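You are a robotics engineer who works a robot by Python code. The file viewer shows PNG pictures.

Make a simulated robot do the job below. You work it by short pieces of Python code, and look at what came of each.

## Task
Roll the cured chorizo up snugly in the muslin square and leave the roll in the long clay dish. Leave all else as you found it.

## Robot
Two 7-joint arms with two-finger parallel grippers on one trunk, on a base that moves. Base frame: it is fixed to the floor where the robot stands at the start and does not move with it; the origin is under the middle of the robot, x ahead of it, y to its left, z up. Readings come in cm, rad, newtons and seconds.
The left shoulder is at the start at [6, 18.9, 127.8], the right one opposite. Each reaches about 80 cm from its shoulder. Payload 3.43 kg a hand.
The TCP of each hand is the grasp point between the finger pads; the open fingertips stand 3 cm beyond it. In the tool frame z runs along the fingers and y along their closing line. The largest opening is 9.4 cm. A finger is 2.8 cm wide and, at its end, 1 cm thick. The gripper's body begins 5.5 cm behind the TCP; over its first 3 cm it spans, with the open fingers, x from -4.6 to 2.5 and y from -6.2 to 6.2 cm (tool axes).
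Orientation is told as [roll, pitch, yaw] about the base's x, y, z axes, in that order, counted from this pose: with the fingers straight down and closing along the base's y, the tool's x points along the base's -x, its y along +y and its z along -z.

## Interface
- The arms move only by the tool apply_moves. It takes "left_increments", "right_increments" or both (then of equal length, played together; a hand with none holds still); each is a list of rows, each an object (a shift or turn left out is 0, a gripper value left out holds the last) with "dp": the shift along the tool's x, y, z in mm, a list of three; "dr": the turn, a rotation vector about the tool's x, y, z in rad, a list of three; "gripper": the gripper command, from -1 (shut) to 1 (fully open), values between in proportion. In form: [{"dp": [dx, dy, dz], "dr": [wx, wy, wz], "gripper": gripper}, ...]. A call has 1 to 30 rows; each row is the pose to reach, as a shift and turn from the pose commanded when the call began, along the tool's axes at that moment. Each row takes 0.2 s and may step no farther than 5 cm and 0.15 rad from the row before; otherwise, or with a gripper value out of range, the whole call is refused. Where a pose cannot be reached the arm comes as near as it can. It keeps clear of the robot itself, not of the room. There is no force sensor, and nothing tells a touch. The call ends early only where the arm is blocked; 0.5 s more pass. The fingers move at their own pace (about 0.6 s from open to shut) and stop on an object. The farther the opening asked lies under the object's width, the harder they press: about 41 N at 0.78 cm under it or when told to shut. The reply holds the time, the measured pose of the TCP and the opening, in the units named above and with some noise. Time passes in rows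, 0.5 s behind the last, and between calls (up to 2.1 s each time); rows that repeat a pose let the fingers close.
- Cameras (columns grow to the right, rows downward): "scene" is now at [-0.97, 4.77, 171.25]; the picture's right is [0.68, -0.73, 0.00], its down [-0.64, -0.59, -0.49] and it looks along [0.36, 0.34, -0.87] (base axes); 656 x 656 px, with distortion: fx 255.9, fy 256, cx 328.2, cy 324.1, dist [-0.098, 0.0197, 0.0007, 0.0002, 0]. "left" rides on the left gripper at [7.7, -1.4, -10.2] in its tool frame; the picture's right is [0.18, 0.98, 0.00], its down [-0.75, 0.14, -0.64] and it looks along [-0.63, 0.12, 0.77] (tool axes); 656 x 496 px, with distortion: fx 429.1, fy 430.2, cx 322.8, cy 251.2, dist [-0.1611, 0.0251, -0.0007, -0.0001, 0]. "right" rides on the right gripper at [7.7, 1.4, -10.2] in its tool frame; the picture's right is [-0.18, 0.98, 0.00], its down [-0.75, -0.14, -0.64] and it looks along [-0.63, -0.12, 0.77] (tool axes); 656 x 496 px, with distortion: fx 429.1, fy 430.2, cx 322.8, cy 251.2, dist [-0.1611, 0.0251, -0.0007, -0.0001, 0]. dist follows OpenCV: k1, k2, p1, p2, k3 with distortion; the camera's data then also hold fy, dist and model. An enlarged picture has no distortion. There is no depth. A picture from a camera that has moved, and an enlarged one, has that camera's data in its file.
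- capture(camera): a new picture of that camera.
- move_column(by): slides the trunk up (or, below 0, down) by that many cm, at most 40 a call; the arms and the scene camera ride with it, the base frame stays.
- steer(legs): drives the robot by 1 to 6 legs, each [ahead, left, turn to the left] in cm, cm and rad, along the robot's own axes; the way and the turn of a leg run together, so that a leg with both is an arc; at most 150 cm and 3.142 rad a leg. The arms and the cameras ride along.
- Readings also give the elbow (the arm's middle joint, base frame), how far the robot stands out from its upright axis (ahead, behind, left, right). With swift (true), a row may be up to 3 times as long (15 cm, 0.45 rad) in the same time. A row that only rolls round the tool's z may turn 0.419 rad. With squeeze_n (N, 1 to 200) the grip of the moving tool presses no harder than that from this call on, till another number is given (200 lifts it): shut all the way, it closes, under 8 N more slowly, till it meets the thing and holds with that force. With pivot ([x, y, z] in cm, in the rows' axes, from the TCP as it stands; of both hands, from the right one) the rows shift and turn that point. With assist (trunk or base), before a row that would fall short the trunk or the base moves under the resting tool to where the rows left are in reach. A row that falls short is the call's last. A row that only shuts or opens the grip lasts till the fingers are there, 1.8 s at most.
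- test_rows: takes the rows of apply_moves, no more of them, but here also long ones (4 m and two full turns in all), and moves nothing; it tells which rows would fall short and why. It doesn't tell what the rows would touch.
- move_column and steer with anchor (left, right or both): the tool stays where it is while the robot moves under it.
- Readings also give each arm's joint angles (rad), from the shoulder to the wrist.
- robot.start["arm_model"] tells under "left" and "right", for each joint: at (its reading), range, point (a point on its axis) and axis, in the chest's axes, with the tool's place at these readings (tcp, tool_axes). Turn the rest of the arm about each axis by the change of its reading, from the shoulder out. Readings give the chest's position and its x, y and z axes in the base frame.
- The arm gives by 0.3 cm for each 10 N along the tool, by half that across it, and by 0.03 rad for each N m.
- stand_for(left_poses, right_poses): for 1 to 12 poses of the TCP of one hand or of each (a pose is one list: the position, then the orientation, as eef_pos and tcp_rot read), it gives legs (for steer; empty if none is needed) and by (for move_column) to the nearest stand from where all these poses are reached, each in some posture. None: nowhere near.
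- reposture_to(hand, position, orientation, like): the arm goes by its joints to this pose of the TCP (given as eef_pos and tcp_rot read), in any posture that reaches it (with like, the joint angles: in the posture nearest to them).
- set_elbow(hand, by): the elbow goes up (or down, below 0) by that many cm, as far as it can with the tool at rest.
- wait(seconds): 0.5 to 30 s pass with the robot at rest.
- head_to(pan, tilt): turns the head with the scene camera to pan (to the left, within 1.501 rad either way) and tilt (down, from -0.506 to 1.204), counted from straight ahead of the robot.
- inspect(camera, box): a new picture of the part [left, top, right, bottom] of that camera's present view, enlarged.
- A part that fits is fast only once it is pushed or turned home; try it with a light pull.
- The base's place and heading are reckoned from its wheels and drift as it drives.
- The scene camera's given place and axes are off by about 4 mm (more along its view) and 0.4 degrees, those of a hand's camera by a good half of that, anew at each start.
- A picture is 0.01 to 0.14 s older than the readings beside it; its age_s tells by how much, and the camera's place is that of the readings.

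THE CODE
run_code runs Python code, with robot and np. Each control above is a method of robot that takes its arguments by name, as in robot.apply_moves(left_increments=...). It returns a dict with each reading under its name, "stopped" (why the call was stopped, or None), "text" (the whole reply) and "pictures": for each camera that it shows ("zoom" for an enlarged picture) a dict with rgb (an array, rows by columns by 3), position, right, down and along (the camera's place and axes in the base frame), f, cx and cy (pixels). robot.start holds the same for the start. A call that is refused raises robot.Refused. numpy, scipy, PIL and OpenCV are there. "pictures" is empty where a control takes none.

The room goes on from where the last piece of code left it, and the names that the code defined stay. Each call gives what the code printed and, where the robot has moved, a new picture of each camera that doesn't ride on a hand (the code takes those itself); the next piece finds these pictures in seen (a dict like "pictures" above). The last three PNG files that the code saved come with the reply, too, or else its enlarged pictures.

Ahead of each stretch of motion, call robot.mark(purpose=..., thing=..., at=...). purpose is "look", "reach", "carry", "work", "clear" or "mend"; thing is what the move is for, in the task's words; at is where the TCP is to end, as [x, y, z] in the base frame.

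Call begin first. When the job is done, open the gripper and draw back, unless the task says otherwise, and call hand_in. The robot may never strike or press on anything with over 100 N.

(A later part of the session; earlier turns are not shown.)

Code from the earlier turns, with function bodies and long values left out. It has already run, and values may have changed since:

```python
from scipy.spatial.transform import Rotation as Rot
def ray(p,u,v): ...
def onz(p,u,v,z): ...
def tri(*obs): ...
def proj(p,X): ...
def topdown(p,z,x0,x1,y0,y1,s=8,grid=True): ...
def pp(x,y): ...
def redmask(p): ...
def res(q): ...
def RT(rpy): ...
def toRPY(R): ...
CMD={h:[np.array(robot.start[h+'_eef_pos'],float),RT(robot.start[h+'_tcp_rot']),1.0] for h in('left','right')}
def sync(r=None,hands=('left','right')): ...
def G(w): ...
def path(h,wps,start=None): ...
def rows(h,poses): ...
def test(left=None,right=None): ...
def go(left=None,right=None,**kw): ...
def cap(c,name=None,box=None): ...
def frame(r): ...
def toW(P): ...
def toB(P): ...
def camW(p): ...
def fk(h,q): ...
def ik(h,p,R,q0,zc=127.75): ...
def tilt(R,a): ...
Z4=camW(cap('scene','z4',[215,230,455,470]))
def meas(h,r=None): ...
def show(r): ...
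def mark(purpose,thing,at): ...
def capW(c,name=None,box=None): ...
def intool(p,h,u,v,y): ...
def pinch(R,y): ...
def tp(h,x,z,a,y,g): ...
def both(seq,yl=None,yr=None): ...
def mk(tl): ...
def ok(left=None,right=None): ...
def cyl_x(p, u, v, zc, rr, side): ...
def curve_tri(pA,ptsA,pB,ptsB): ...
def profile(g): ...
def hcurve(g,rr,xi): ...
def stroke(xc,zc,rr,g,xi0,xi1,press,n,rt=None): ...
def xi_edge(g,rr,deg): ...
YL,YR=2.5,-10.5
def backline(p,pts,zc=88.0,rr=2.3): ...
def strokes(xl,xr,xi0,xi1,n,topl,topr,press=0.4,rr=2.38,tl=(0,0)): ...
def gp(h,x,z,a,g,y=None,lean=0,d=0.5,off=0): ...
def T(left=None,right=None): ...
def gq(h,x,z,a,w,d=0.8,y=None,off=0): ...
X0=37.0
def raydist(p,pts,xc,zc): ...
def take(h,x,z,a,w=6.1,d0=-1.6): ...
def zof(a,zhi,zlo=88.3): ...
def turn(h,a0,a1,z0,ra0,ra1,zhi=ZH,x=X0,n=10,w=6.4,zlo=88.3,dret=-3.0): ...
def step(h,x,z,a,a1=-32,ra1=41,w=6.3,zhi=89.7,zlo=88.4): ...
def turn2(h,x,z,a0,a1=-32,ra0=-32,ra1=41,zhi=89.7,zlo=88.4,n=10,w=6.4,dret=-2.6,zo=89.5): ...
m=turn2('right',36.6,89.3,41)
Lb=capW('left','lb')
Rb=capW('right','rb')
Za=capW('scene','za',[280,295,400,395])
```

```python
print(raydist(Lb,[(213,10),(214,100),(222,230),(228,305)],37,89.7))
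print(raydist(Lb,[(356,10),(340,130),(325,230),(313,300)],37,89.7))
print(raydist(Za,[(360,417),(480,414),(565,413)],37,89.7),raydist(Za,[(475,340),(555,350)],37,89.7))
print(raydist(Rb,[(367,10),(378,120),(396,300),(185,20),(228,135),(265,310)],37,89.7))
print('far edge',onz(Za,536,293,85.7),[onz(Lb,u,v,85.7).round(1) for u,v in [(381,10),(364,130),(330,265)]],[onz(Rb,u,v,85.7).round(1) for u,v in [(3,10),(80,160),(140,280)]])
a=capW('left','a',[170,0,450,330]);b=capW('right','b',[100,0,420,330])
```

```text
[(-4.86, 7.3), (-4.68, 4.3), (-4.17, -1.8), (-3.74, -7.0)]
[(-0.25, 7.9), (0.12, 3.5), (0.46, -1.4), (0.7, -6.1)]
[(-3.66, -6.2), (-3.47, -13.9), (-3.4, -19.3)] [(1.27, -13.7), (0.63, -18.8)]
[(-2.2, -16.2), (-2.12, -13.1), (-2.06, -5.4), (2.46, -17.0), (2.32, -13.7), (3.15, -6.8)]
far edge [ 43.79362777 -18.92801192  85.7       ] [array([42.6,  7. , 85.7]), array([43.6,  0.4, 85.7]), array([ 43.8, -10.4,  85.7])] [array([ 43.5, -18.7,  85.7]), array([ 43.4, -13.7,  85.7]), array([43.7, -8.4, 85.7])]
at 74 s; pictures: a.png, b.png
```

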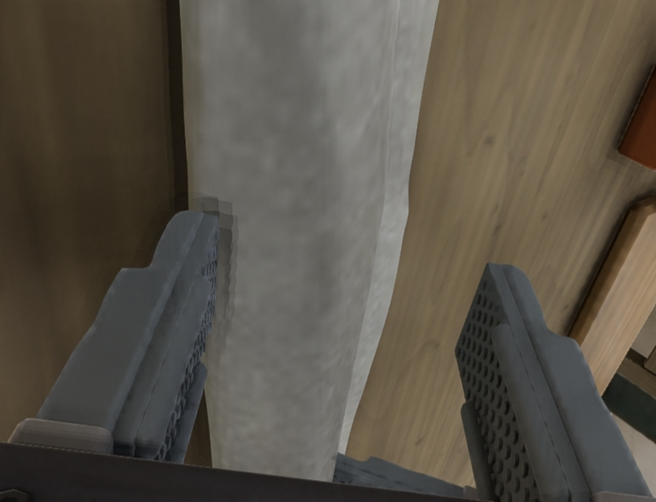

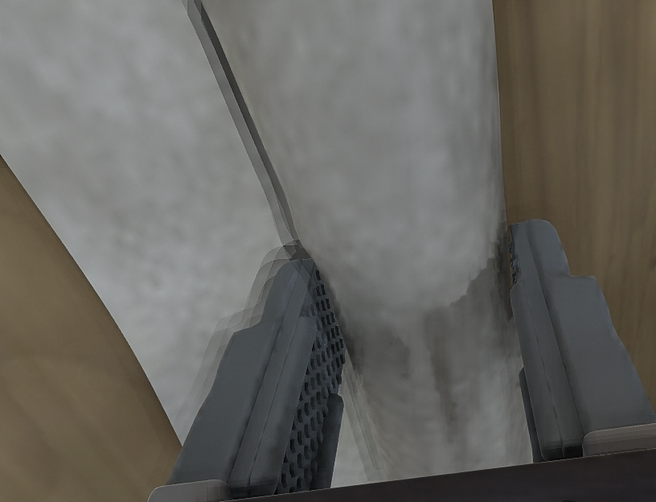

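```python
def take2(h,x,z,a,w=6.2,y=None,d=0.75,off=0.35):
    return [gq(h,x,z,a+4,w+0.2,d=-2.6,off=off,y=y),gq(h,x,z,a+1,w,d=-1.3,off=off,y=y),gq(h,x,z,a,w,d=-0.1,off=off,y=y),gq(h,x,z,a,w,d=d,off=off,y=y),gq(h,x,z,a,None,d=d,off=0.15,y=y)]
pl=take2('left',35.55,88.3,33)
if ok(pl): r=go(pl,squeeze_n=30)
Lb=capW('left','lb');Rb=capW('right','rb')
for X0 in (33,34,35):
    for a1 in (-38,-41):
        m=turn2('left',35.55,88.35,33,a1=a1,ra1=37,zhi=89.3,zlo=88.3,zo=89.0)
        m['right'][0]=gq('right',37,89.7,-32,6.4,d=0.7);m['right'][1]=gq('right',36.7,89.5,-27,6.4,d=-0.8);m['right'][2]=gq('right',36,89.3,-20,6.4,d=-2.3)
        print(X0,a1,T(**m)[:200])
```

```text
left [34.67  2.42 90.31] [ 33.2  -1.5 -90.4] w 4.5 err [ 0.22 -0.14  0.04] [-0.004 -0.003  0.007] q [-0.749, 1.03, 0.482, 1.988, 0.475, -0.881, -1.225]
right [ 38.18 -10.64  91.35] [32.5  0.1 90.2] w 4.6 err [ 0.02 -0.14 -0.1 ] [-0.002  0.008  0.003] q [-0.188, 1.312, 0.002, 1.499, 0.126, 0.89, -1.492]
stopped None t 75.9 base [34.65, 92.68, -1.189] chest [34.82, 92.52, 128.52]
33 -38 right hand would fall short: row 12 (row 12: the arm would meet the robot's body; short by 1.1 cm and 0.14 rad; the last pose is in reach with the trunk moved by -15.0 cm; with assist the robot looks 
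33 -41 left hand would fall short: row 12 (row 12: joint 6 at its end (1 is at the shoulder); short by 0.2 cm and 0.07 rad; another posture of the arm reaches the last pose; with assist the robot looks for a
34 -38 right hand would fall short: row 12 (row 12: the arm would meet the robot's body; short by 0.8 cm and 0.087 rad; the last pose is in reach with the trunk moved by -15.0 cm; with assist the robot looks
34 -41 left hand would fall short: row 12 (row 12: joint 6 at its end (1 is at the shoulder); short by 0.2 cm and 0.087 rad; another posture of the arm reaches the last pose; with assist the robot looks for 
35 -38 left hand would fall short: row 12 (row 12: joint 6 at its end (1 is at the shoulder); short by 0.1 cm and 0.052 rad; another posture of the arm reaches the last pose; with assist the robot looks for 
35 -41 left hand would fall short: row 12 (row 12: joint 6 at its end (1 is at the shoulder); short by 0.2 cm and 0.105 rad; another posture of the arm reaches the last pose; with assist the robot looks for
at 77 s; pictures: scene, lb.png, rb.png
```

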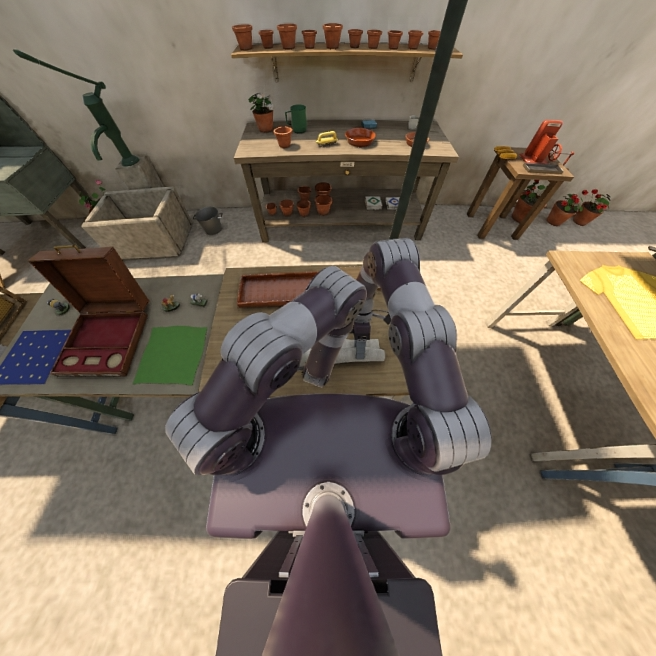

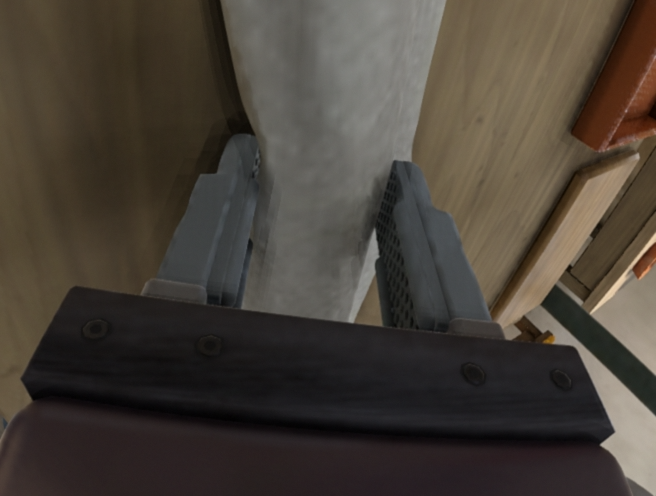

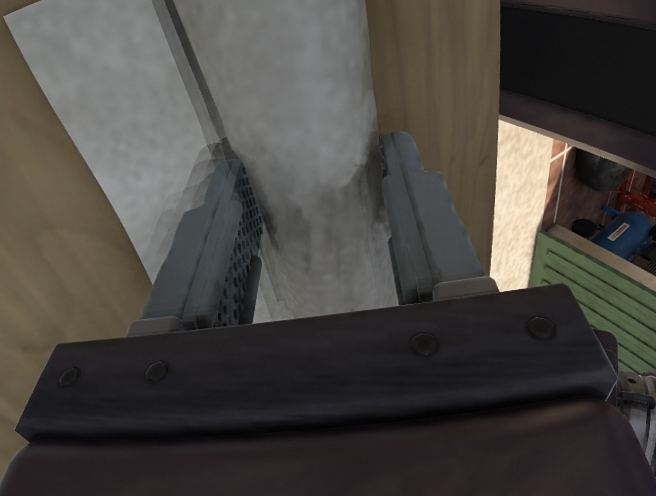

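```python
X0=34
m=turn2('left',35.7,88.4,33,a1=-38,ra1=32,zhi=89.2,zlo=88.3,zo=88.8)
m['right'][0]=gq('right',37,89.7,-32,6.4,d=0.7);m['right'][1]=gq('right',36.7,89.5,-27,6.4,d=-0.8);m['right'][2]=gq('right',36,89.3,-20,6.4,d=-2.3);m['right'][3]=gq('right',35,89,-14,6.4,d=-3.3)
if ok(**m): r=go(**m)
Lb=capW('left','lb');Rb=capW('right','rb');Za=capW('scene','za',[280,305,400,405])
```

```text
left [35.47  2.64 90.68] [-36.3  -0.7 -89.3] w 4.54 err [ 0.12  0.09 -0.25] [ 0.008 -0.029 -0.004] q [-0.368, 1.325, 0.07, 1.393, 0.284, 0.97, -1.431]
right [ 30.89 -10.69  93.8 ] [-31.5  -0.1  90.2] w 6.42 err [-0.04 -0.19  0.25] [0.002 0.009 0.003] q [-0.517, 0.155, 1.541, 1.635, 0.4, -0.721, -1.428]
stopped None t 83.3 base [34.65, 92.68, -1.189] chest [34.66, 92.47, 128.24]
at 83 s; pictures: scene, lb.png, rb.png, za.png
```

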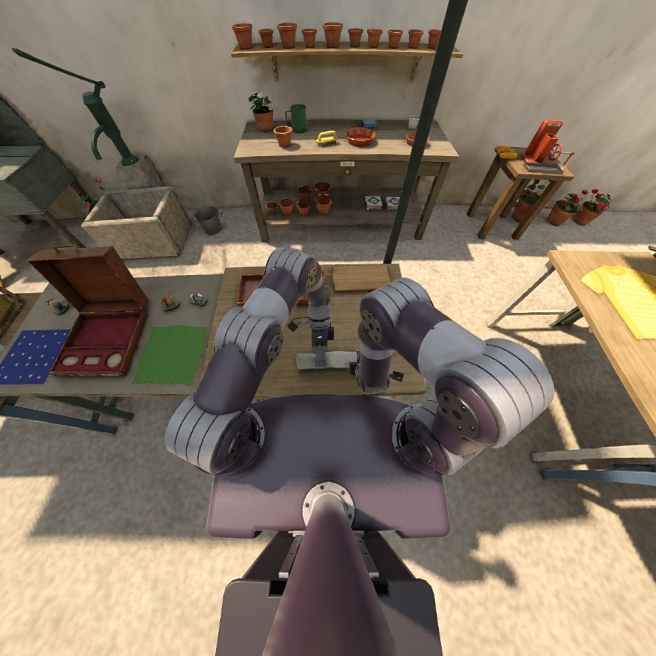

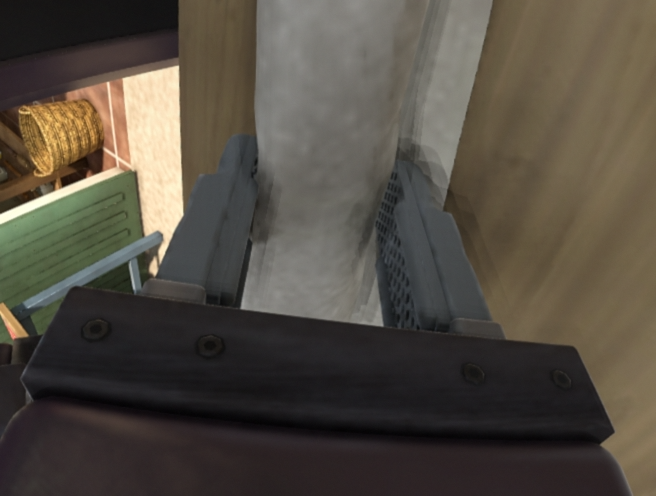

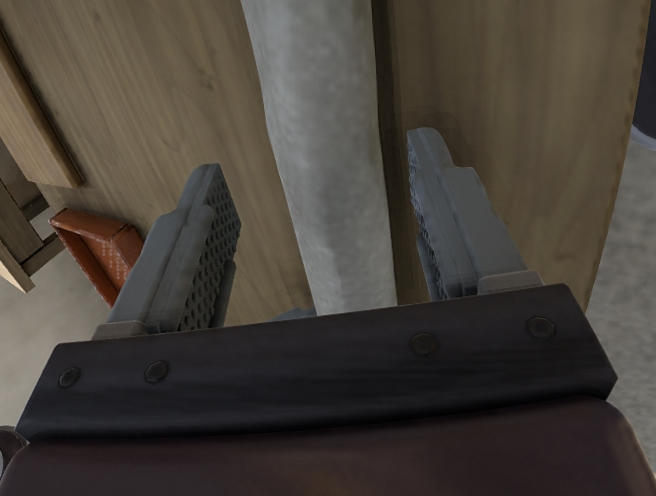

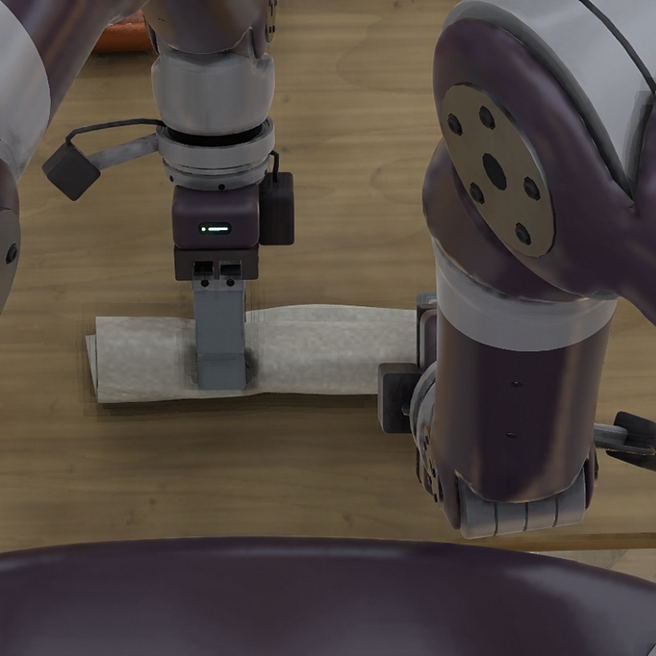

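```python
print(raydist(Rb,[(372,10),(377,100),(388,200),(397,300)],34,88.1))
print(raydist(Rb,[(262,10),(275,120),(298,230),(316,305)],34,88.1))
print(raydist(Za,[(102,402),(170,399),(280,394),(370,394)],34,88.1),raydist(Za,[(100,317),(170,318),(280,321),(400,321)],34,88.1))
print(raydist(Lb,[(257,10),(255,110),(243,305),(427,10),(400,130),(355,310)],34,88.1))
print('far edge',[onz(Za,u,v,85.7).round(1) for u,v in [(250,312),(315,304),(410,309)]],[onz(Lb,u,v,85.7).round(1) for u,v in [(491,10),(470,100),(450,185)]],[onz(Rb,u,v,85.7).round(1) for u,v in [(243,10),(264,100)]])
a=capW('right','a',[190,0,450,330]);b=capW('scene','b',[288,340,368,390])
# dish from the earlier view at this stand
Z4d=Z4
for n,(u,v) in dict(nl_top=(69,198),fl_top=(79,123),nl_bot=(72,209),near_top=(200,192),near_bot=(200,204),far_top=(200,118),far_floor=(200,134)).items():
    print(n,onz(Z4,u,v,85.6).round(1),onz(Z4,u,v,88.6).round(1))
```

```text
[(-2.42, -15.5), (-2.19, -12.1), (-2.18, -7.2), (-2.11, -0.5)]
[(1.44, -16.2), (1.98, -12.1), (2.26, -6.5), (2.41, -1.4)]
[(-2.95, 10.4), (-2.76, 6.1), (-2.45, -1.0), (-2.45, -6.8)] [(2.48, 10.7), (2.41, 6.1), (2.22, -1.0), (2.22, -8.8)]
[(-3.27, 7.9), (-3.02, 5.0), (-2.77, -4.1), (1.31, 8.8), (1.58, 5.2), (2.13, -3.0)]
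far edge [array([38.1,  1. , 85.7]), array([38.7, -3.4, 85.7]), array([38.3, -9.9, 85.7])] [array([36.4,  9.2, 85.7]), array([36.7,  6.4, 85.7]), array([37.2,  3.4, 85.7])] [array([ 39.1, -15.7,  85.7]), array([ 39.2, -11.2,  85.7])]
nl_top [60.1 37.7 85.6] [58.  36.4 88.6]
fl_top [75.4 38.7 85.6] [72.7 37.4 88.6]
nl_bot [58.1 36.8 85.6] [56.1 35.6 88.6]
near_top [61.3 17.3 85.6] [59.2 16.7 88.6]
near_bot [59.  17.1 85.6] [57.  16.5 88.6]
far_top [76.5 18.5 85.6] [73.8 17.9 88.6]
far_floor [73.  18.2 85.6] [70.5 17.6 88.6]
at 83 s; pictures: a.png, b.png
```

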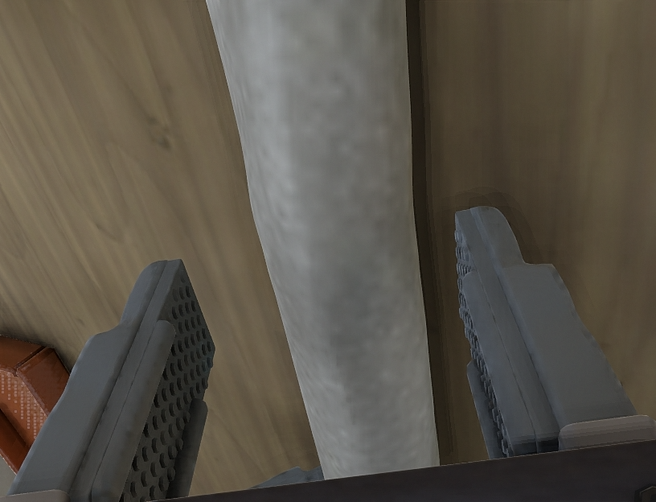

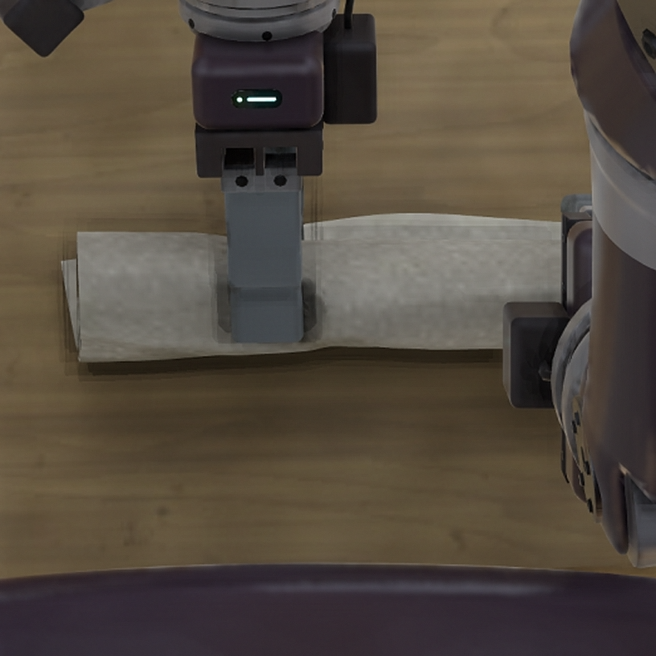

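```python
YR=-11.0
pr=take2('right',34.0,88.3,32,w=6.1,off=0.3)
pr[0]=gq('right',34,88.5,32,6.3,d=-2.0,off=0.3,y=-10.8);pr[1]=gq('right',34,88.35,32,6.1,d=-1.0,off=0.3)
if ok(None,pr): r=go(None,pr,squeeze_n=30)
res={}
for X0 in (34,35,36,37):
    for a1 in (-34,-38):
        m=turn2('right',34.1,88.4,32,a1=a1,ra0=-37,ra1=35,zhi=89.2,zlo=88.3,zo=88.8)
        m['left'][0]=gq('left',34,89.0,-36,6.4,d=0.7);m['left'][1]=gq('left',34,89.0,-31,6.4,d=-0.7);m['left'][2]=gq('left',(34+X0)/2,89.0,-24,6.4,d=-2.3)
        res[X0,a1]=m;print(X0,a1,T(**m)[:160])
```

```text
left [35.34  2.6  90.68] [-36.3  -0.9 -89.2] w 4.53 err [-0.01  0.04 -0.25] [ 0.006 -0.03  -0.001] q [-0.37, 1.319, 0.07, 1.396, 0.284, 0.969, -1.428]
right [ 32.78 -11.03  90.53] [-31.5   0.   90.3] w 4.42 err [-0.15 -0.03  0.24] [-0.     0.01   0.005] q [-0.445, 0.391, 1.452, 1.529, 0.33, -0.764, -1.429]
stopped None t 84.9 base [34.65, 92.68, -1.189] chest [34.78, 92.46, 128.03]
34 -34 left hand would fall short: row 12 (row 12: the arm would meet the robot's body; short by 0.7 cm and 0.087 rad; the last pose is in reach with the trunk moved b
34 -38 left hand would fall short: row 12 (row 12: the arm would meet the robot's body; short by 0.7 cm and 0.087 rad; the last pose is in reach with the trunk moved b
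35 -34 every row is in reach
35 -38 every row is in reach
36 -34 every row is in reach
36 -38 every row is in reach
37 -34 every row is in reach
37 -38 right hand would fall short: row 12 (row 12: joint 6 at its end (1 is at the shoulder); short by 0.1 cm and 0.07 rad; no clear posture reaches the last pose fro
at 85 s; pictures: scene
```

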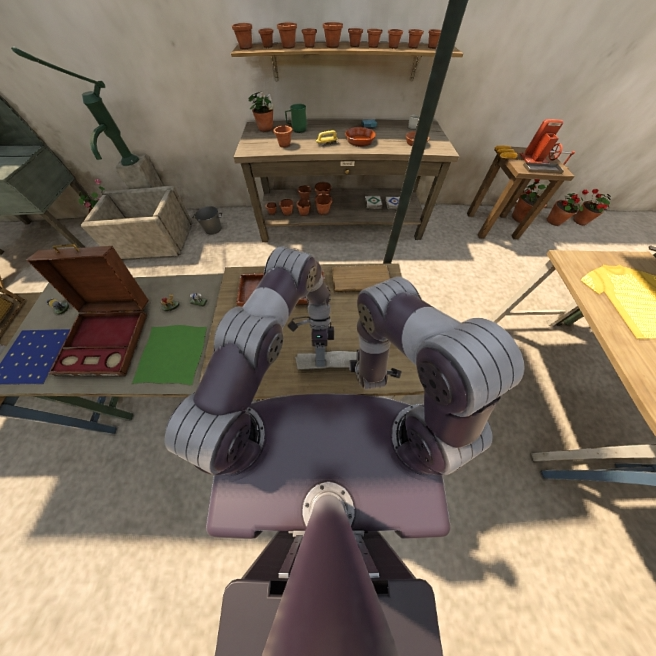

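```python
for X0 in (35,36):
  for yc in (-4,-2.5,-1):
    m=turn2('right',34.1,88.4,32,a1=-37,ra0=-37,ra1=35,zhi=89.1,zlo=88.3,zo=88.6)
    m['left'][0]=gq('left',34,89.0,-36,6.4,d=0.7);m['left'][1]=gq('left',34,89.0,-31,6.4,d=-0.7);m['left'][2]=gq('left',(34+X0)/2,89.0,-24,6.4,d=-2.3)
    for i,k in ((-2,0.1),(-1,0.35)): m['left'][i][0][1]+=(yc-YL)*k
    ex=[gq('left',X0,88.5,35,6.4,d=-2.6,y=YL+(yc-YL)*0.7,off=0.3),gq('left',X0,88.4,35,6.4,d=-2.4,y=yc,off=0.3)]
    tk=take2('left',X0,88.3,33,y=yc)[1:]
    res[X0,yc]=(m,ex)
    print(X0,yc,T(m['left']+ex+tk,m['right']+[m['right'][-1]]*6)[:260])
```

```text
35 -4 left hand would fall short: row 12, 13 (row 12: the arm would meet the robot's body; short by 0.5 cm and 0.035 rad; another posture of the arm reaches the last pose; with assist the robot looks for a place from which the rows are in reach)
35 -2.5 left hand would fall short: row 12, 13 (row 12: the arm would meet the robot's body; short by 0.4 cm and 0.035 rad; another posture of the arm reaches the last pose; with assist the robot looks for a place from which the rows are in reach)
35 -1 left hand would fall short: row 12, 13 (row 12: the arm would meet the robot's body; short by 0.3 cm and 0.035 rad; another posture of the arm reaches the last pose; with assist the robot looks for a place from which the rows are in reach)
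36 -4 right hand would fall short: row 14, 15, 16, 17, 18 (row 14: joint 6 at its end (1 is at the shoulder); short by 0.4 cm and 0.017 rad; no clear posture reaches the last pose from here; it does with the base 10.0 cm ahead and 0.0 to the left; it does with the t
36 -2.5 right hand would fall short: row 14, 15, 16, 17, 18 (row 14: joint 6 at its end (1 is at the shoulder); short by 0.4 cm and 0.017 rad; no clear posture reaches the last pose from here; it does with the base 10.0 cm ahead and 0.0 to the left; it does with the t
36 -1 right hand would fall short: row 14, 15, 16, 17, 18 (row 14: joint 6 at its end (1 is at the shoulder); short by 0.4 cm and 0.017 rad; no clear posture reaches the last pose from here; it does with the base 10.0 cm ahead and 0.0 to the left; it does with the t
at 85 s; pictures: scene
```

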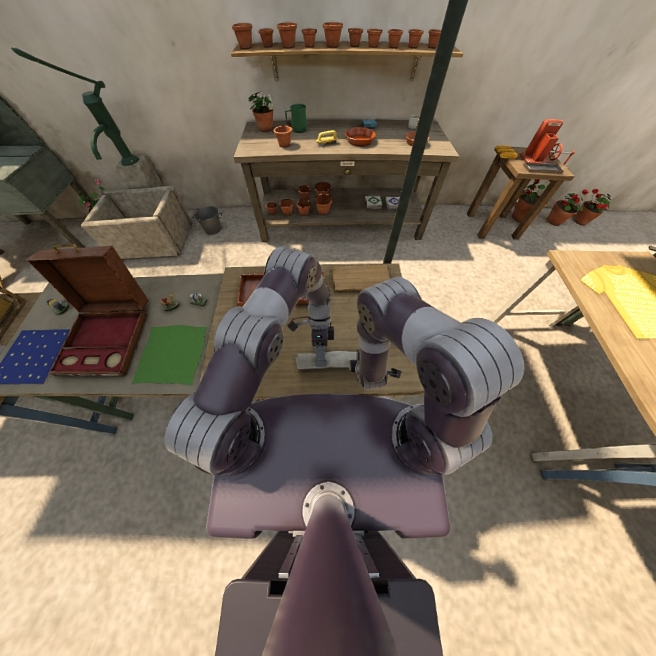

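```python
X0=36;yc=-3.8
m=turn2('right',34.1,88.4,32,a1=-35,ra0=-37,ra1=35,zhi=89.1,zlo=88.3,zo=88.6)
m['left'][0]=gq('left',34,89.0,-36,6.4,d=0.7);m['left'][1]=gq('left',34,89.0,-31,6.4,d=-0.7);m['left'][2]=gq('left',35,89.0,-24,6.4,d=-2.3)
for i,k in ((-2,0.1),(-1,0.35)): m['left'][i][0][1]+=(yc-YL)*k
ex=[gq('left',X0,88.5,35,6.4,d=-2.7,y=YL+(yc-YL)*0.7,off=0.2),gq('left',X0,88.5,35,6.4,d=-2.6,y=yc,off=0.2)]
tk=take2('left',X0,88.3,33,y=yc)[1:]
if ok(m['left']+ex+tk,m['right']+[m['right'][-1]]*6):
    r=go(m['left']+ex,m['right']+[m['right'][-1]]*2)
Lb=capW('left','lb');Rb=capW('right','rb');Za=capW('scene','za',[280,305,400,405])
```

```text
left [32.87 -3.59 92.68] [ 36.5  -0.9 -90.6] w 6.43 err [-0.08  0.07 -0.52] [ 0.005 -0.026  0.004] q [-0.99, 0.85, 0.614, 1.866, 0.784, -0.761, -1.321]
right [ 37.21 -11.15  90.85] [35.5  0.  90. ] w 4.28 err [-0.06 -0.15 -0.05] [ 0.     0.008 -0.001] q [-0.176, 1.351, -0.061, 1.532, 0.129, 0.934, -1.501]
stopped None t 89.0 base [34.65, 92.68, -1.189] chest [34.83, 92.4, 127.66]
at 89 s; pictures: scene, lb.png, rb.png, za.png
```

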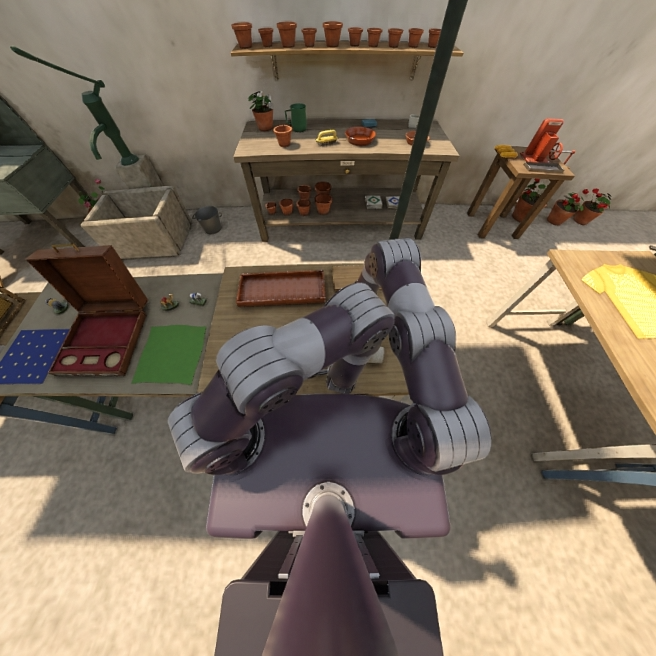

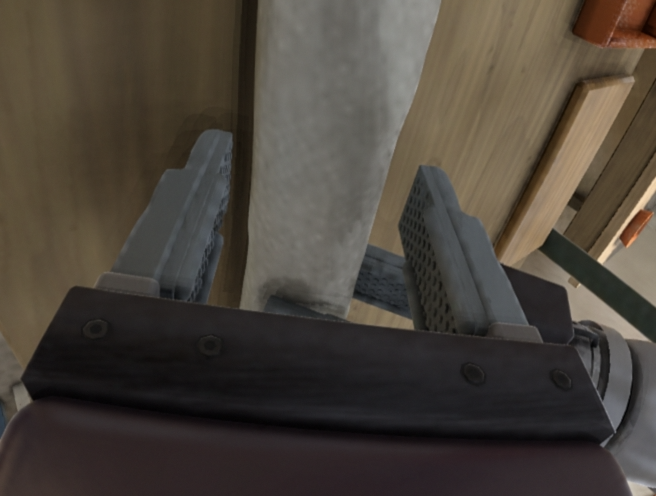

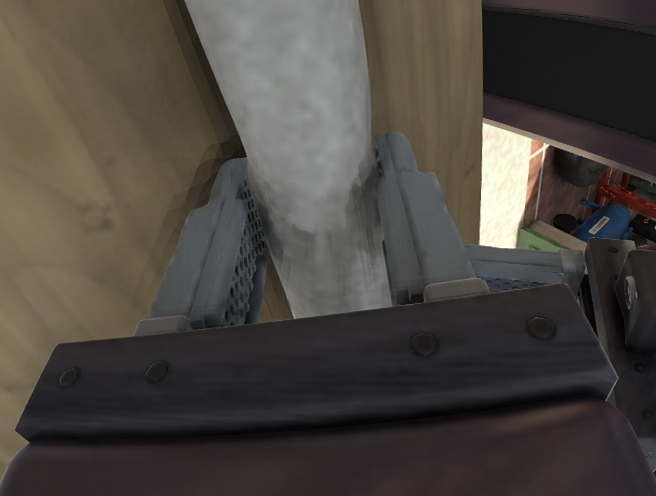

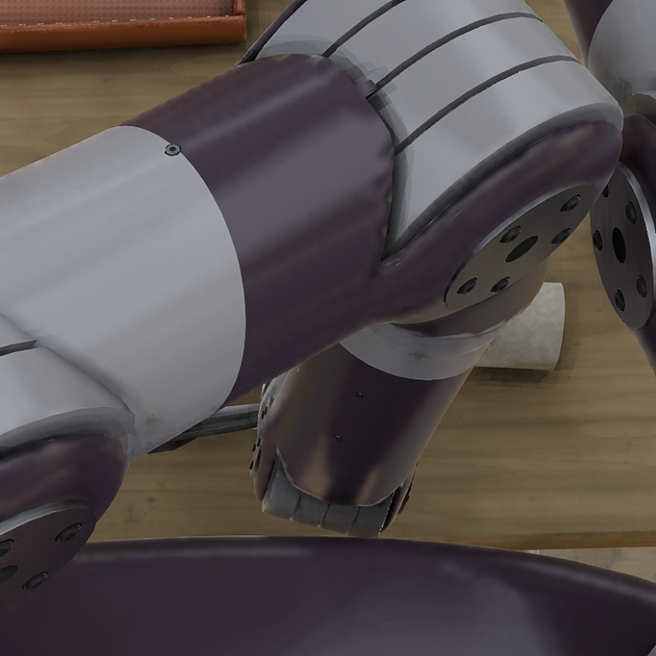

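```python
print(raydist(Lb,[(260,10),(255,110),(249,210),(241,305)],36,88.1))
print(raydist(Lb,[(437,10),(407,110),(376,210),(352,300)],36,88.1))
print(raydist(Rb,[(358,10),(372,110),(392,300),(188,10),(235,125),(292,310)],36,88.1))
print(raydist(Za,[(490,368),(552,370),(550,283)],36,88.1),onz(Za,564,320,88.1))
Zd=capW('scene','zd',[230,255,340,320])
print(toW(r['left_elbow']),toW(r['right_elbow']))
```

```text
[(-2.86, 1.1), (-2.67, -2.5), (-2.52, -7.2), (-2.51, -13.6)]
[(2.88, 2.3), (2.91, -1.3), (2.95, -5.8), (3.21, -11.3)]
[(-2.39, -16.5), (-2.4, -13.4), (-2.29, -4.6), (2.25, -17.5), (1.97, -13.9), (2.14, -5.4)]
[(-2.81, -14.6), (-2.94, -18.6), (2.67, -18.6)] [ 36.30109582 -19.54163811  88.1       ]
[ 21.30836105  -4.47117987 136.6       ] [ 37.110919   -13.20811081 132.3       ]
at 89 s; pictures: zd.png
```

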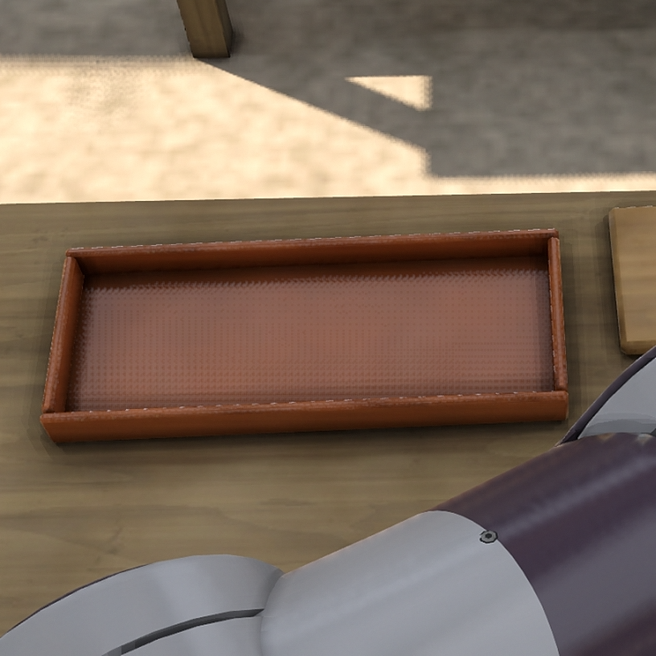

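```python
for b_,t_ in (((566,420),(566,394)),((56,445),(43,417))):
    B=onz(Zd,*b_,85.55);o,d=ray(Zd,*t_);t=((B-o)[:2]@d[:2])/(d[:2]@d[:2]);print('bottom',B.round(2),'top',(o+t*d).round(2))
for zt in (88.7,):
    print([onz(Zd,u,v,zt).round(1) for u,v in [(566,394),(43,417),(66,249),(557,229),(79,257),(549,238),(554,390),(66,409)]])
for t_,b_ in (((300,247),(300,268)),):
    Tt=onz(Zd,*t_,88.7);o,d=ray(Zd,*b_);t=(Tt[0]-o[0])/d[0];print('far inner top',Tt.round(2),'floor',(o+t*d).round(2))
print(tri((Zd,566,394),(Lb,596,46)),tri((Zd,566,420),(Lb,573,32)))
pl=take2('left',36.05,88.4,33,y=yc,w=6.3,off=0.3,d=0.85)[1:]
mark("carry","roll",pl[-1][0])
if ok(pl): r=go(pl,squeeze_n=30)
Lb=capW('left','lb');Rb=capW('right','rb')
```

```text
bottom [59.94  1.5  85.55] top [59.94  1.47 88.63]
bottom [57.87 36.49 85.55] top [57.95 36.36 88.8 ]
[array([59.9,  1.5, 88.7]), array([58. , 36.4, 88.7]), array([72.6, 37.4, 88.7]), array([74.5,  2.2, 88.7]), array([71.9, 36.3, 88.7]), array([73.6,  2.8, 88.7]), array([60.2,  2.3, 88.7]), array([58.7, 35. , 88.7])]
far inner top [72.78 20.63 88.7 ] floor [72.78 21.02 86.41]
(array([60.68,  1.21, 87.52]), [0.28, 0.28]) (array([59.75,  1.38, 85.79]), [0.13, 0.13])
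left [34.6  -3.65 90.34] [ 33.5  -0.7 -90.8] w 4.84 err [-0.41  0.09  0.06] [ 0.01  -0.008  0.001] q [-0.909, 0.923, 0.588, 1.78, 0.728, -0.691, -1.363]
right [ 37.12 -11.06  90.77] [35.2  0.1 89.4] w 4.28 err [-0.14 -0.06 -0.13] [-0.002  0.004 -0.01 ] q [-0.176, 1.354, -0.063, 1.529, 0.129, 0.932, -1.496]
stopped None t 90.3 base [34.65, 92.69, -1.189] chest [34.81, 92.63, 127.66]
at 90 s; pictures: scene, lb.png, rb.png
```

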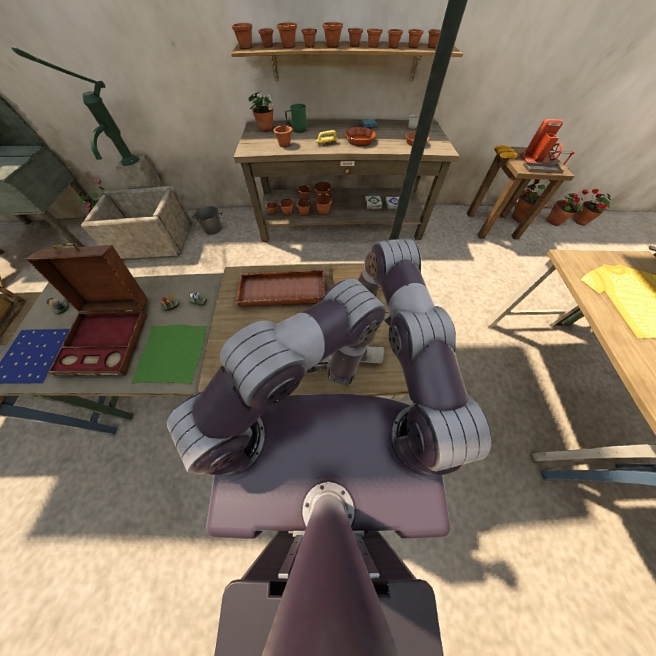

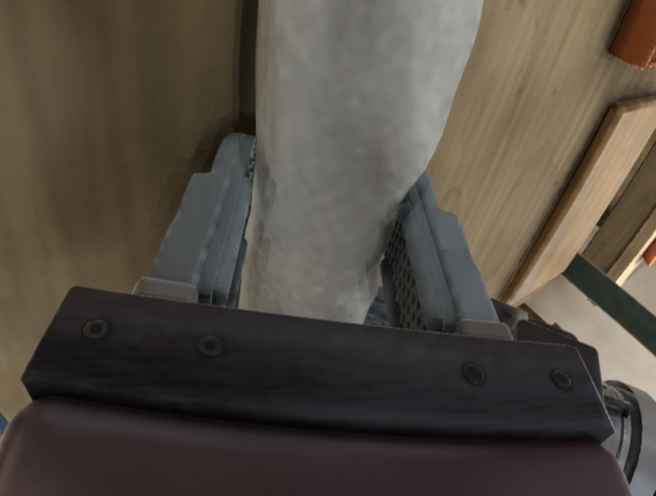

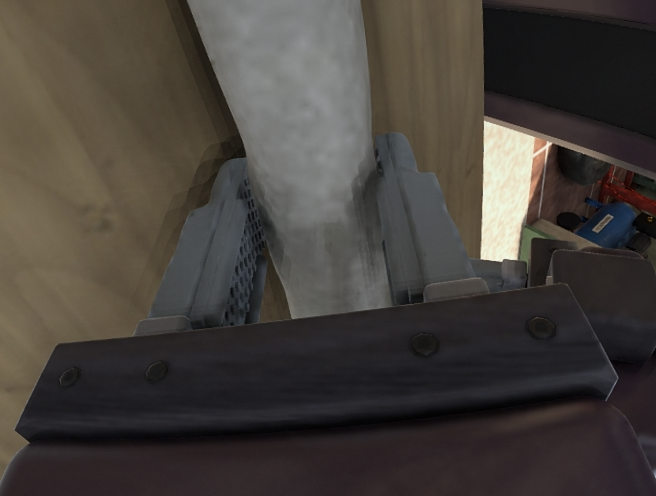

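```python
print(raydist(Lb,[(258,10),(256,110),(483,10),(465,80),(432,158)],36,88.1))
YAW=np.radians(3.1)
def gy(x,y,z,a,w,yaw=YAW,d=0.85,off=0):
    p,R,g=gp('left',0,0,a,-1 if w is None else G(w),y=0,lean=1.5,d=d,off=off);Q=Rot.from_euler('z',yaw).as_matrix()
    return (Q@p+[x,y,z],Q@R,g)
cur=tuple(CMD['left'])
pr=[gq('right',36,89.0,-34,6.4,d=0.6),gq('right',36,89.0,-30,6.6,d=-1.2,y=-11.5),gq('right',36,89.0,-24,7,d=-3.5,y=-13.5),gq('right',36,89.0,-17,7.5,d=-6,y=-16.5),gq('right',36,89.0,-11,8,d=-8.5,y=-19.5),gq('right',36,89.0,-5,8.5,d=-10.5,y=-22),gq('right',36,89.0,0,9,d=-12,y=-24),gq('right',36,89.0,0,9.4,d=-12.7,y=-25)]
pl=[cur]*3+[gy(36.2,yc,88.35,a,None,0) for a in (28,21,14,7,1)]
p2=path('left',[(*gy(39,0,93.5,0,None,0.01)[:2],-1,4),(*gy(54,14,96.5,2,None,0.04)[:2],-1,7),(*gy(67,19.2,94.3,16,None)[:2],-1,7)],start=pl[-1])
pl+=p2;pr+=[pr[-1]]*len(p2)
print(len(pl),T(pl,pr))
```

```text
[(-2.67, 1.7), (-2.44, -1.2), (3.18, 3.0), (3.35, 1.2), (3.25, -1.3)]
26 left hand would fall short: row 9, 10, 11, 12, 13, 14, 15, 16, 17, 18, 19, 20, 21, 22, 23, 24, 25, 26 (row 9: the arm can't take that pose from this posture; short by 1.1 cm and 0.035 rad; another posture of the arm reaches the last pose; with assist the robot looks for a place from which the rows are in reach)
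at 90 s; pictures: scene
```

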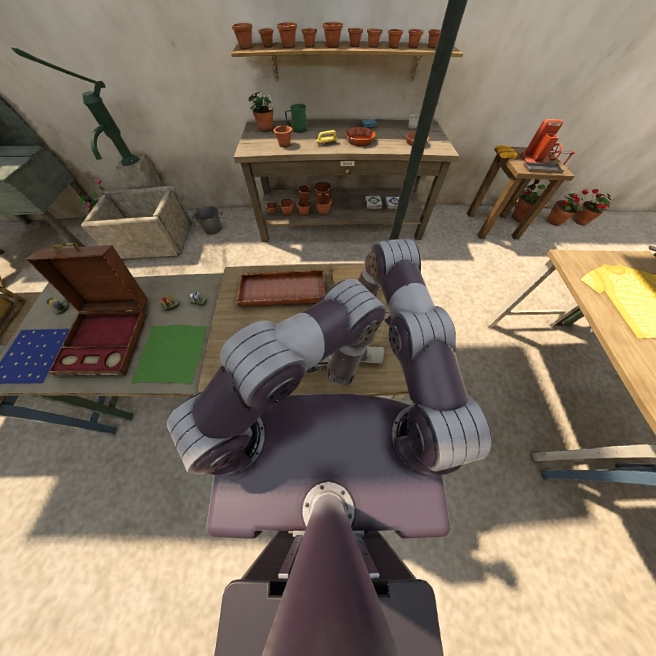

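```python
pr=pr[:8]
cands={}
for xe in (36,34.5,33,38):
  for ye in (-3.8,0,3):
    for A in ((26,18,10,2,-5),(27,20,13,6,0)):
        pl=[cur]*3+[gy(36.1+(xe-36.1)*k,yc+(ye-yc)*k,88.35,a,None,0) for a,k in zip(A,(0.15,0.45,0.75,0.95,1))]
        p2=path('left',[(*gy(39,ye+4,93.5,A[-1],None,0.01)[:2],-1,4),(*gy(54,15,96.5,2,None,0.04)[:2],-1,7),(*gy(67,19.2,94.3,16,None)[:2],-1,7)],start=pl[-1])
        t=T(pl+p2,pr+[pr[-1]]*len(p2));cands[xe,ye,A[-1]]=(pl,p2);print(xe,ye,A[-1],t[:140])
```

```text
36 -3.8 -5 left hand would fall short: row 8, 9, 10, 11, 12, 13, 14, 15, 16, 17, 18, 19, 20, 21, 22, 23, 24, 25, 26 (row 8: the arm can't take that pos
36 -3.8 0 left hand would fall short: row 9, 10, 11, 12, 13, 14, 15, 16, 17, 18, 19, 20, 21, 22, 23, 24, 25, 26 (row 9: the arm can't take that pose f
36 0 -5 every row is in reach
36 0 0 every row is in reach
36 3 -5 every row is in reach
36 3 0 every row is in reach
34.5 -3.8 -5 every row is in reach
34.5 -3.8 0 every row is in reach
34.5 0 -5 every row is in reach
34.5 0 0 every row is in reach
34.5 3 -5 every row is in reach
34.5 3 0 every row is in reach
33 -3.8 -5 every row is in reach
33 -3.8 0 every row is in reach
33 0 -5 every row is in reach
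33 0 0 every row is in reach
33 3 -5 every row is in reach
33 3 0 every row is in reach
38 -3.8 -5 left hand would fall short: row 7, 8, 9, 10, 11, 12, 13, 14, 15, 16, 17, 18, 19, 20, 21, 22, 23, 24, 25, 26 (row 7: the arm can't take that 
38 -3.8 0 left hand would fall short: row 8, 9, 10, 11, 12, 13, 14, 15, 16, 17, 18, 19, 20, 21, 22, 23, 24, 25, 26 (row 8: the arm can't take that pos
38 0 -5 left hand would fall short: row 8, 9, 10, 11, 12, 13 (row 8: the arm can't take that pose from this posture; short by 0.4 cm and 0.122 rad; 
38 0 0 every row is in reach
38 3 -5 every row is in reach
38 3 0 every row is in reach
at 90 s; pictures: scene
```

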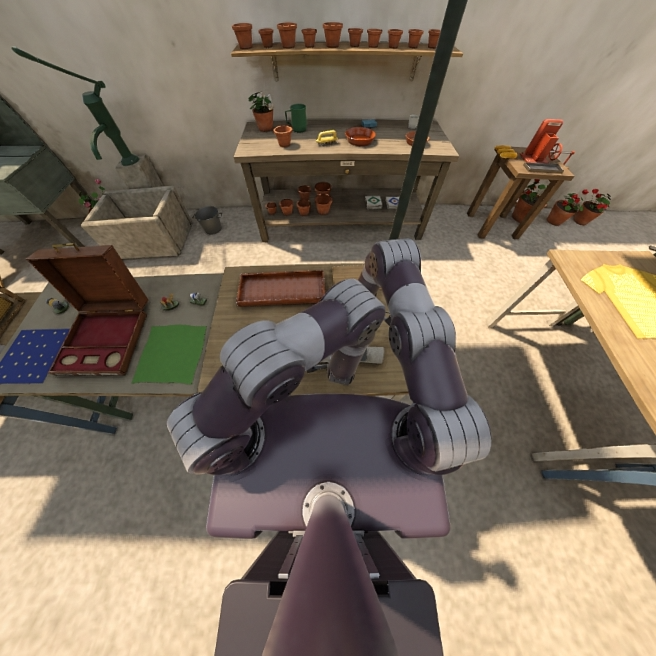

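```python
pl,p2=cands[34.5,-3.8,0]
mark("work","roll",pl[-1][0])
if ok(pl,pr): r=go(pl,pr)
Lb=capW('left','lb');Rb=capW('right','rb');Za=capW('scene','za',[285,320,395,400])
```

```text
left [34.46 -3.68 90.3 ] [  1.6  -1.5 -90.2] w 4.65 err [-0.04  0.06 -0.2 ] [-0.001 -0.028 -0.002] q [-0.672, 1.197, -0.059, 1.958, 0.62, 0.007, -1.524]
right [ 35.88 -25.44 104.83] [ 0.3 -0.  90.1] w 9.38 err [-0.12 -0.44  0.13] [-0.     0.006  0.002] q [0.213, 0.604, 0.101, 2.248, -0.01, 0.19, -1.777]
stopped None t 93.2 base [34.65, 92.68, -1.189] chest [34.78, 92.42, 128.43]
at 93 s; pictures: scene, lb.png, rb.png, za.png
```

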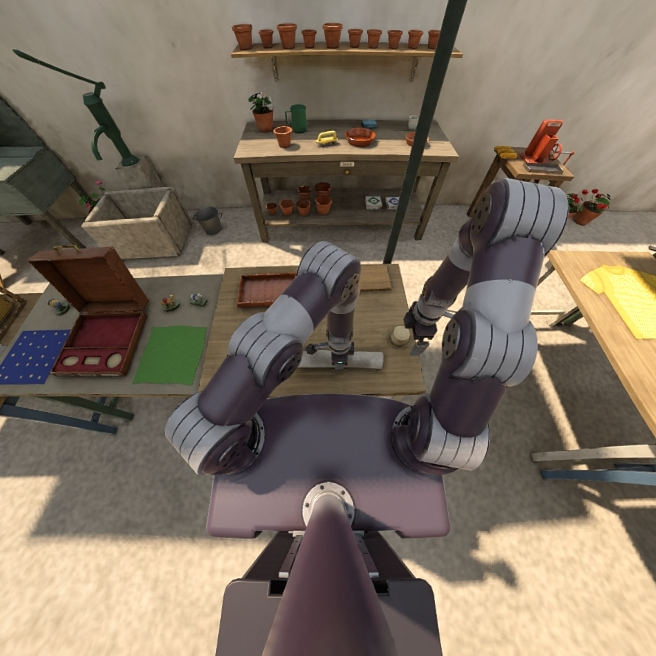

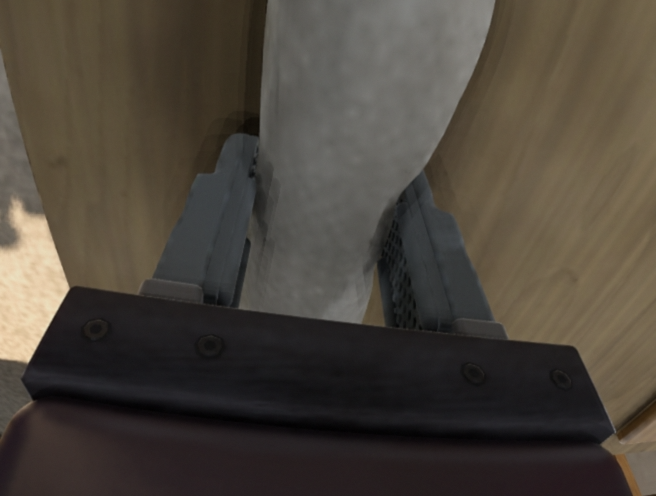

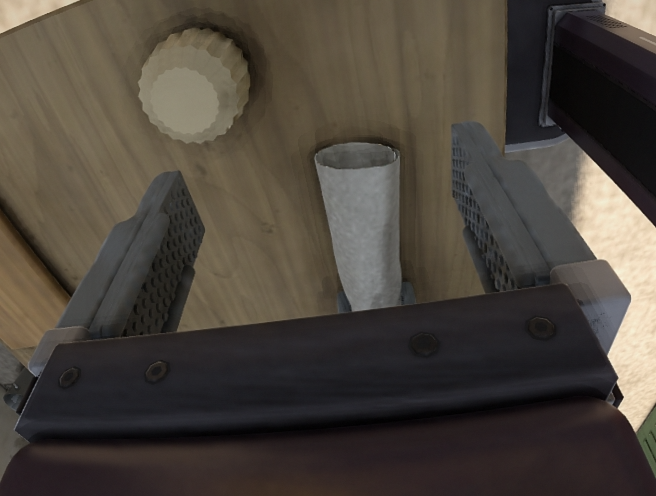

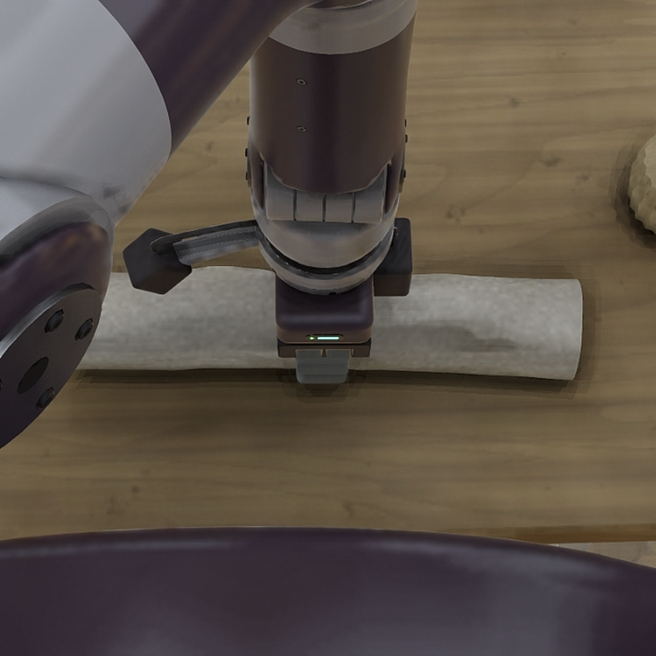

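```python
a=capW('right','a',[295,115,425,215])
print(raydist(Za,[(90,370),(200,369),(280,369),(400,371),(480,375),(572,380)],34.5,88.1))
print(raydist(Za,[(115,272),(200,267),(260,268),(420,274),(500,278),(578,279)],34.5,88.1))
print(raydist(Lb,[(267,10),(260,110),(240,305),(494,10),(470,80),(432,158),(362,318)],34.5,88.1))
print(onz(Za,582,325,88.1),onz(Rb,315,158,88.1),onz(Rb,401,155,88.1))
```

```text
[(-2.81, 9.9), (-2.75, 3.4), (-2.75, -1.3), (-2.87, -8.4), (-3.11, -13.1), (-3.4, -18.5)]
[(2.95, 8.5), (3.24, 3.4), (3.18, -0.2), (2.82, -9.7), (2.59, -14.4), (2.52, -19.1)]
[(-2.49, 1.7), (-2.39, -1.1), (-2.5, -9.8), (3.17, 3.0), (3.2, 1.2), (2.98, -1.3), (2.68, -8.9)]
[ 34.29963811 -19.23245988  88.1       ] [ 37.29096476 -19.22460201  88.1       ] [ 31.38183937 -18.38117321  88.1       ]
at 93 s; pictures: a.png
```

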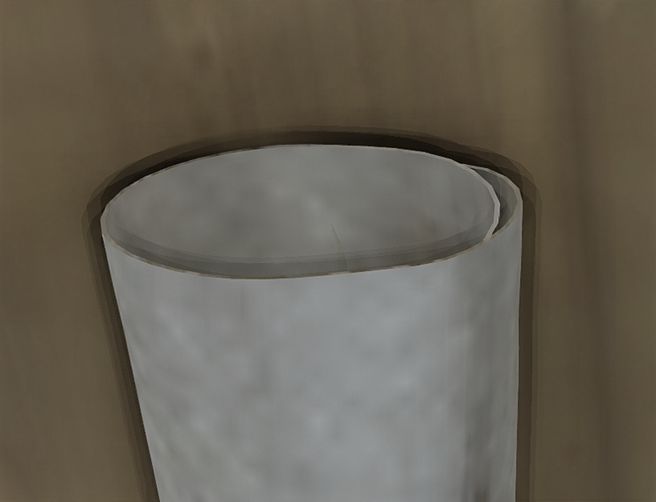

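```python
mark("carry","roll",[63.5,18.9,91.0])
if ok(p2): r=go(p2)
Lb=capW('left','lb');Rb=capW('right','rb');Zd=capW('scene','zd',[225,240,345,330])
```

```text
left [66.43 19.19 97.06] [ 17.5  -1.4 -87.3] w 4.5 err [ 0.03 -0.03  0.69] [ 0.002 -0.027  0.001] q [0.005, 1.508, -0.34, 1.161, 0.019, 0.504, -1.543]
right [ 35.89 -25.13 104.8 ] [ 0.3  0.1 90.1] w 9.38 err [-0.11 -0.13  0.1 ] [-0.002  0.006  0.002] q [0.215, 0.538, 0.241, 2.173, -0.009, 0.192, -1.778]
stopped None t 98.0 base [34.65, 92.68, -1.189] chest [34.85, 92.39, 128.67]
at 98 s; pictures: scene, lb.png, rb.png, zd.png
```

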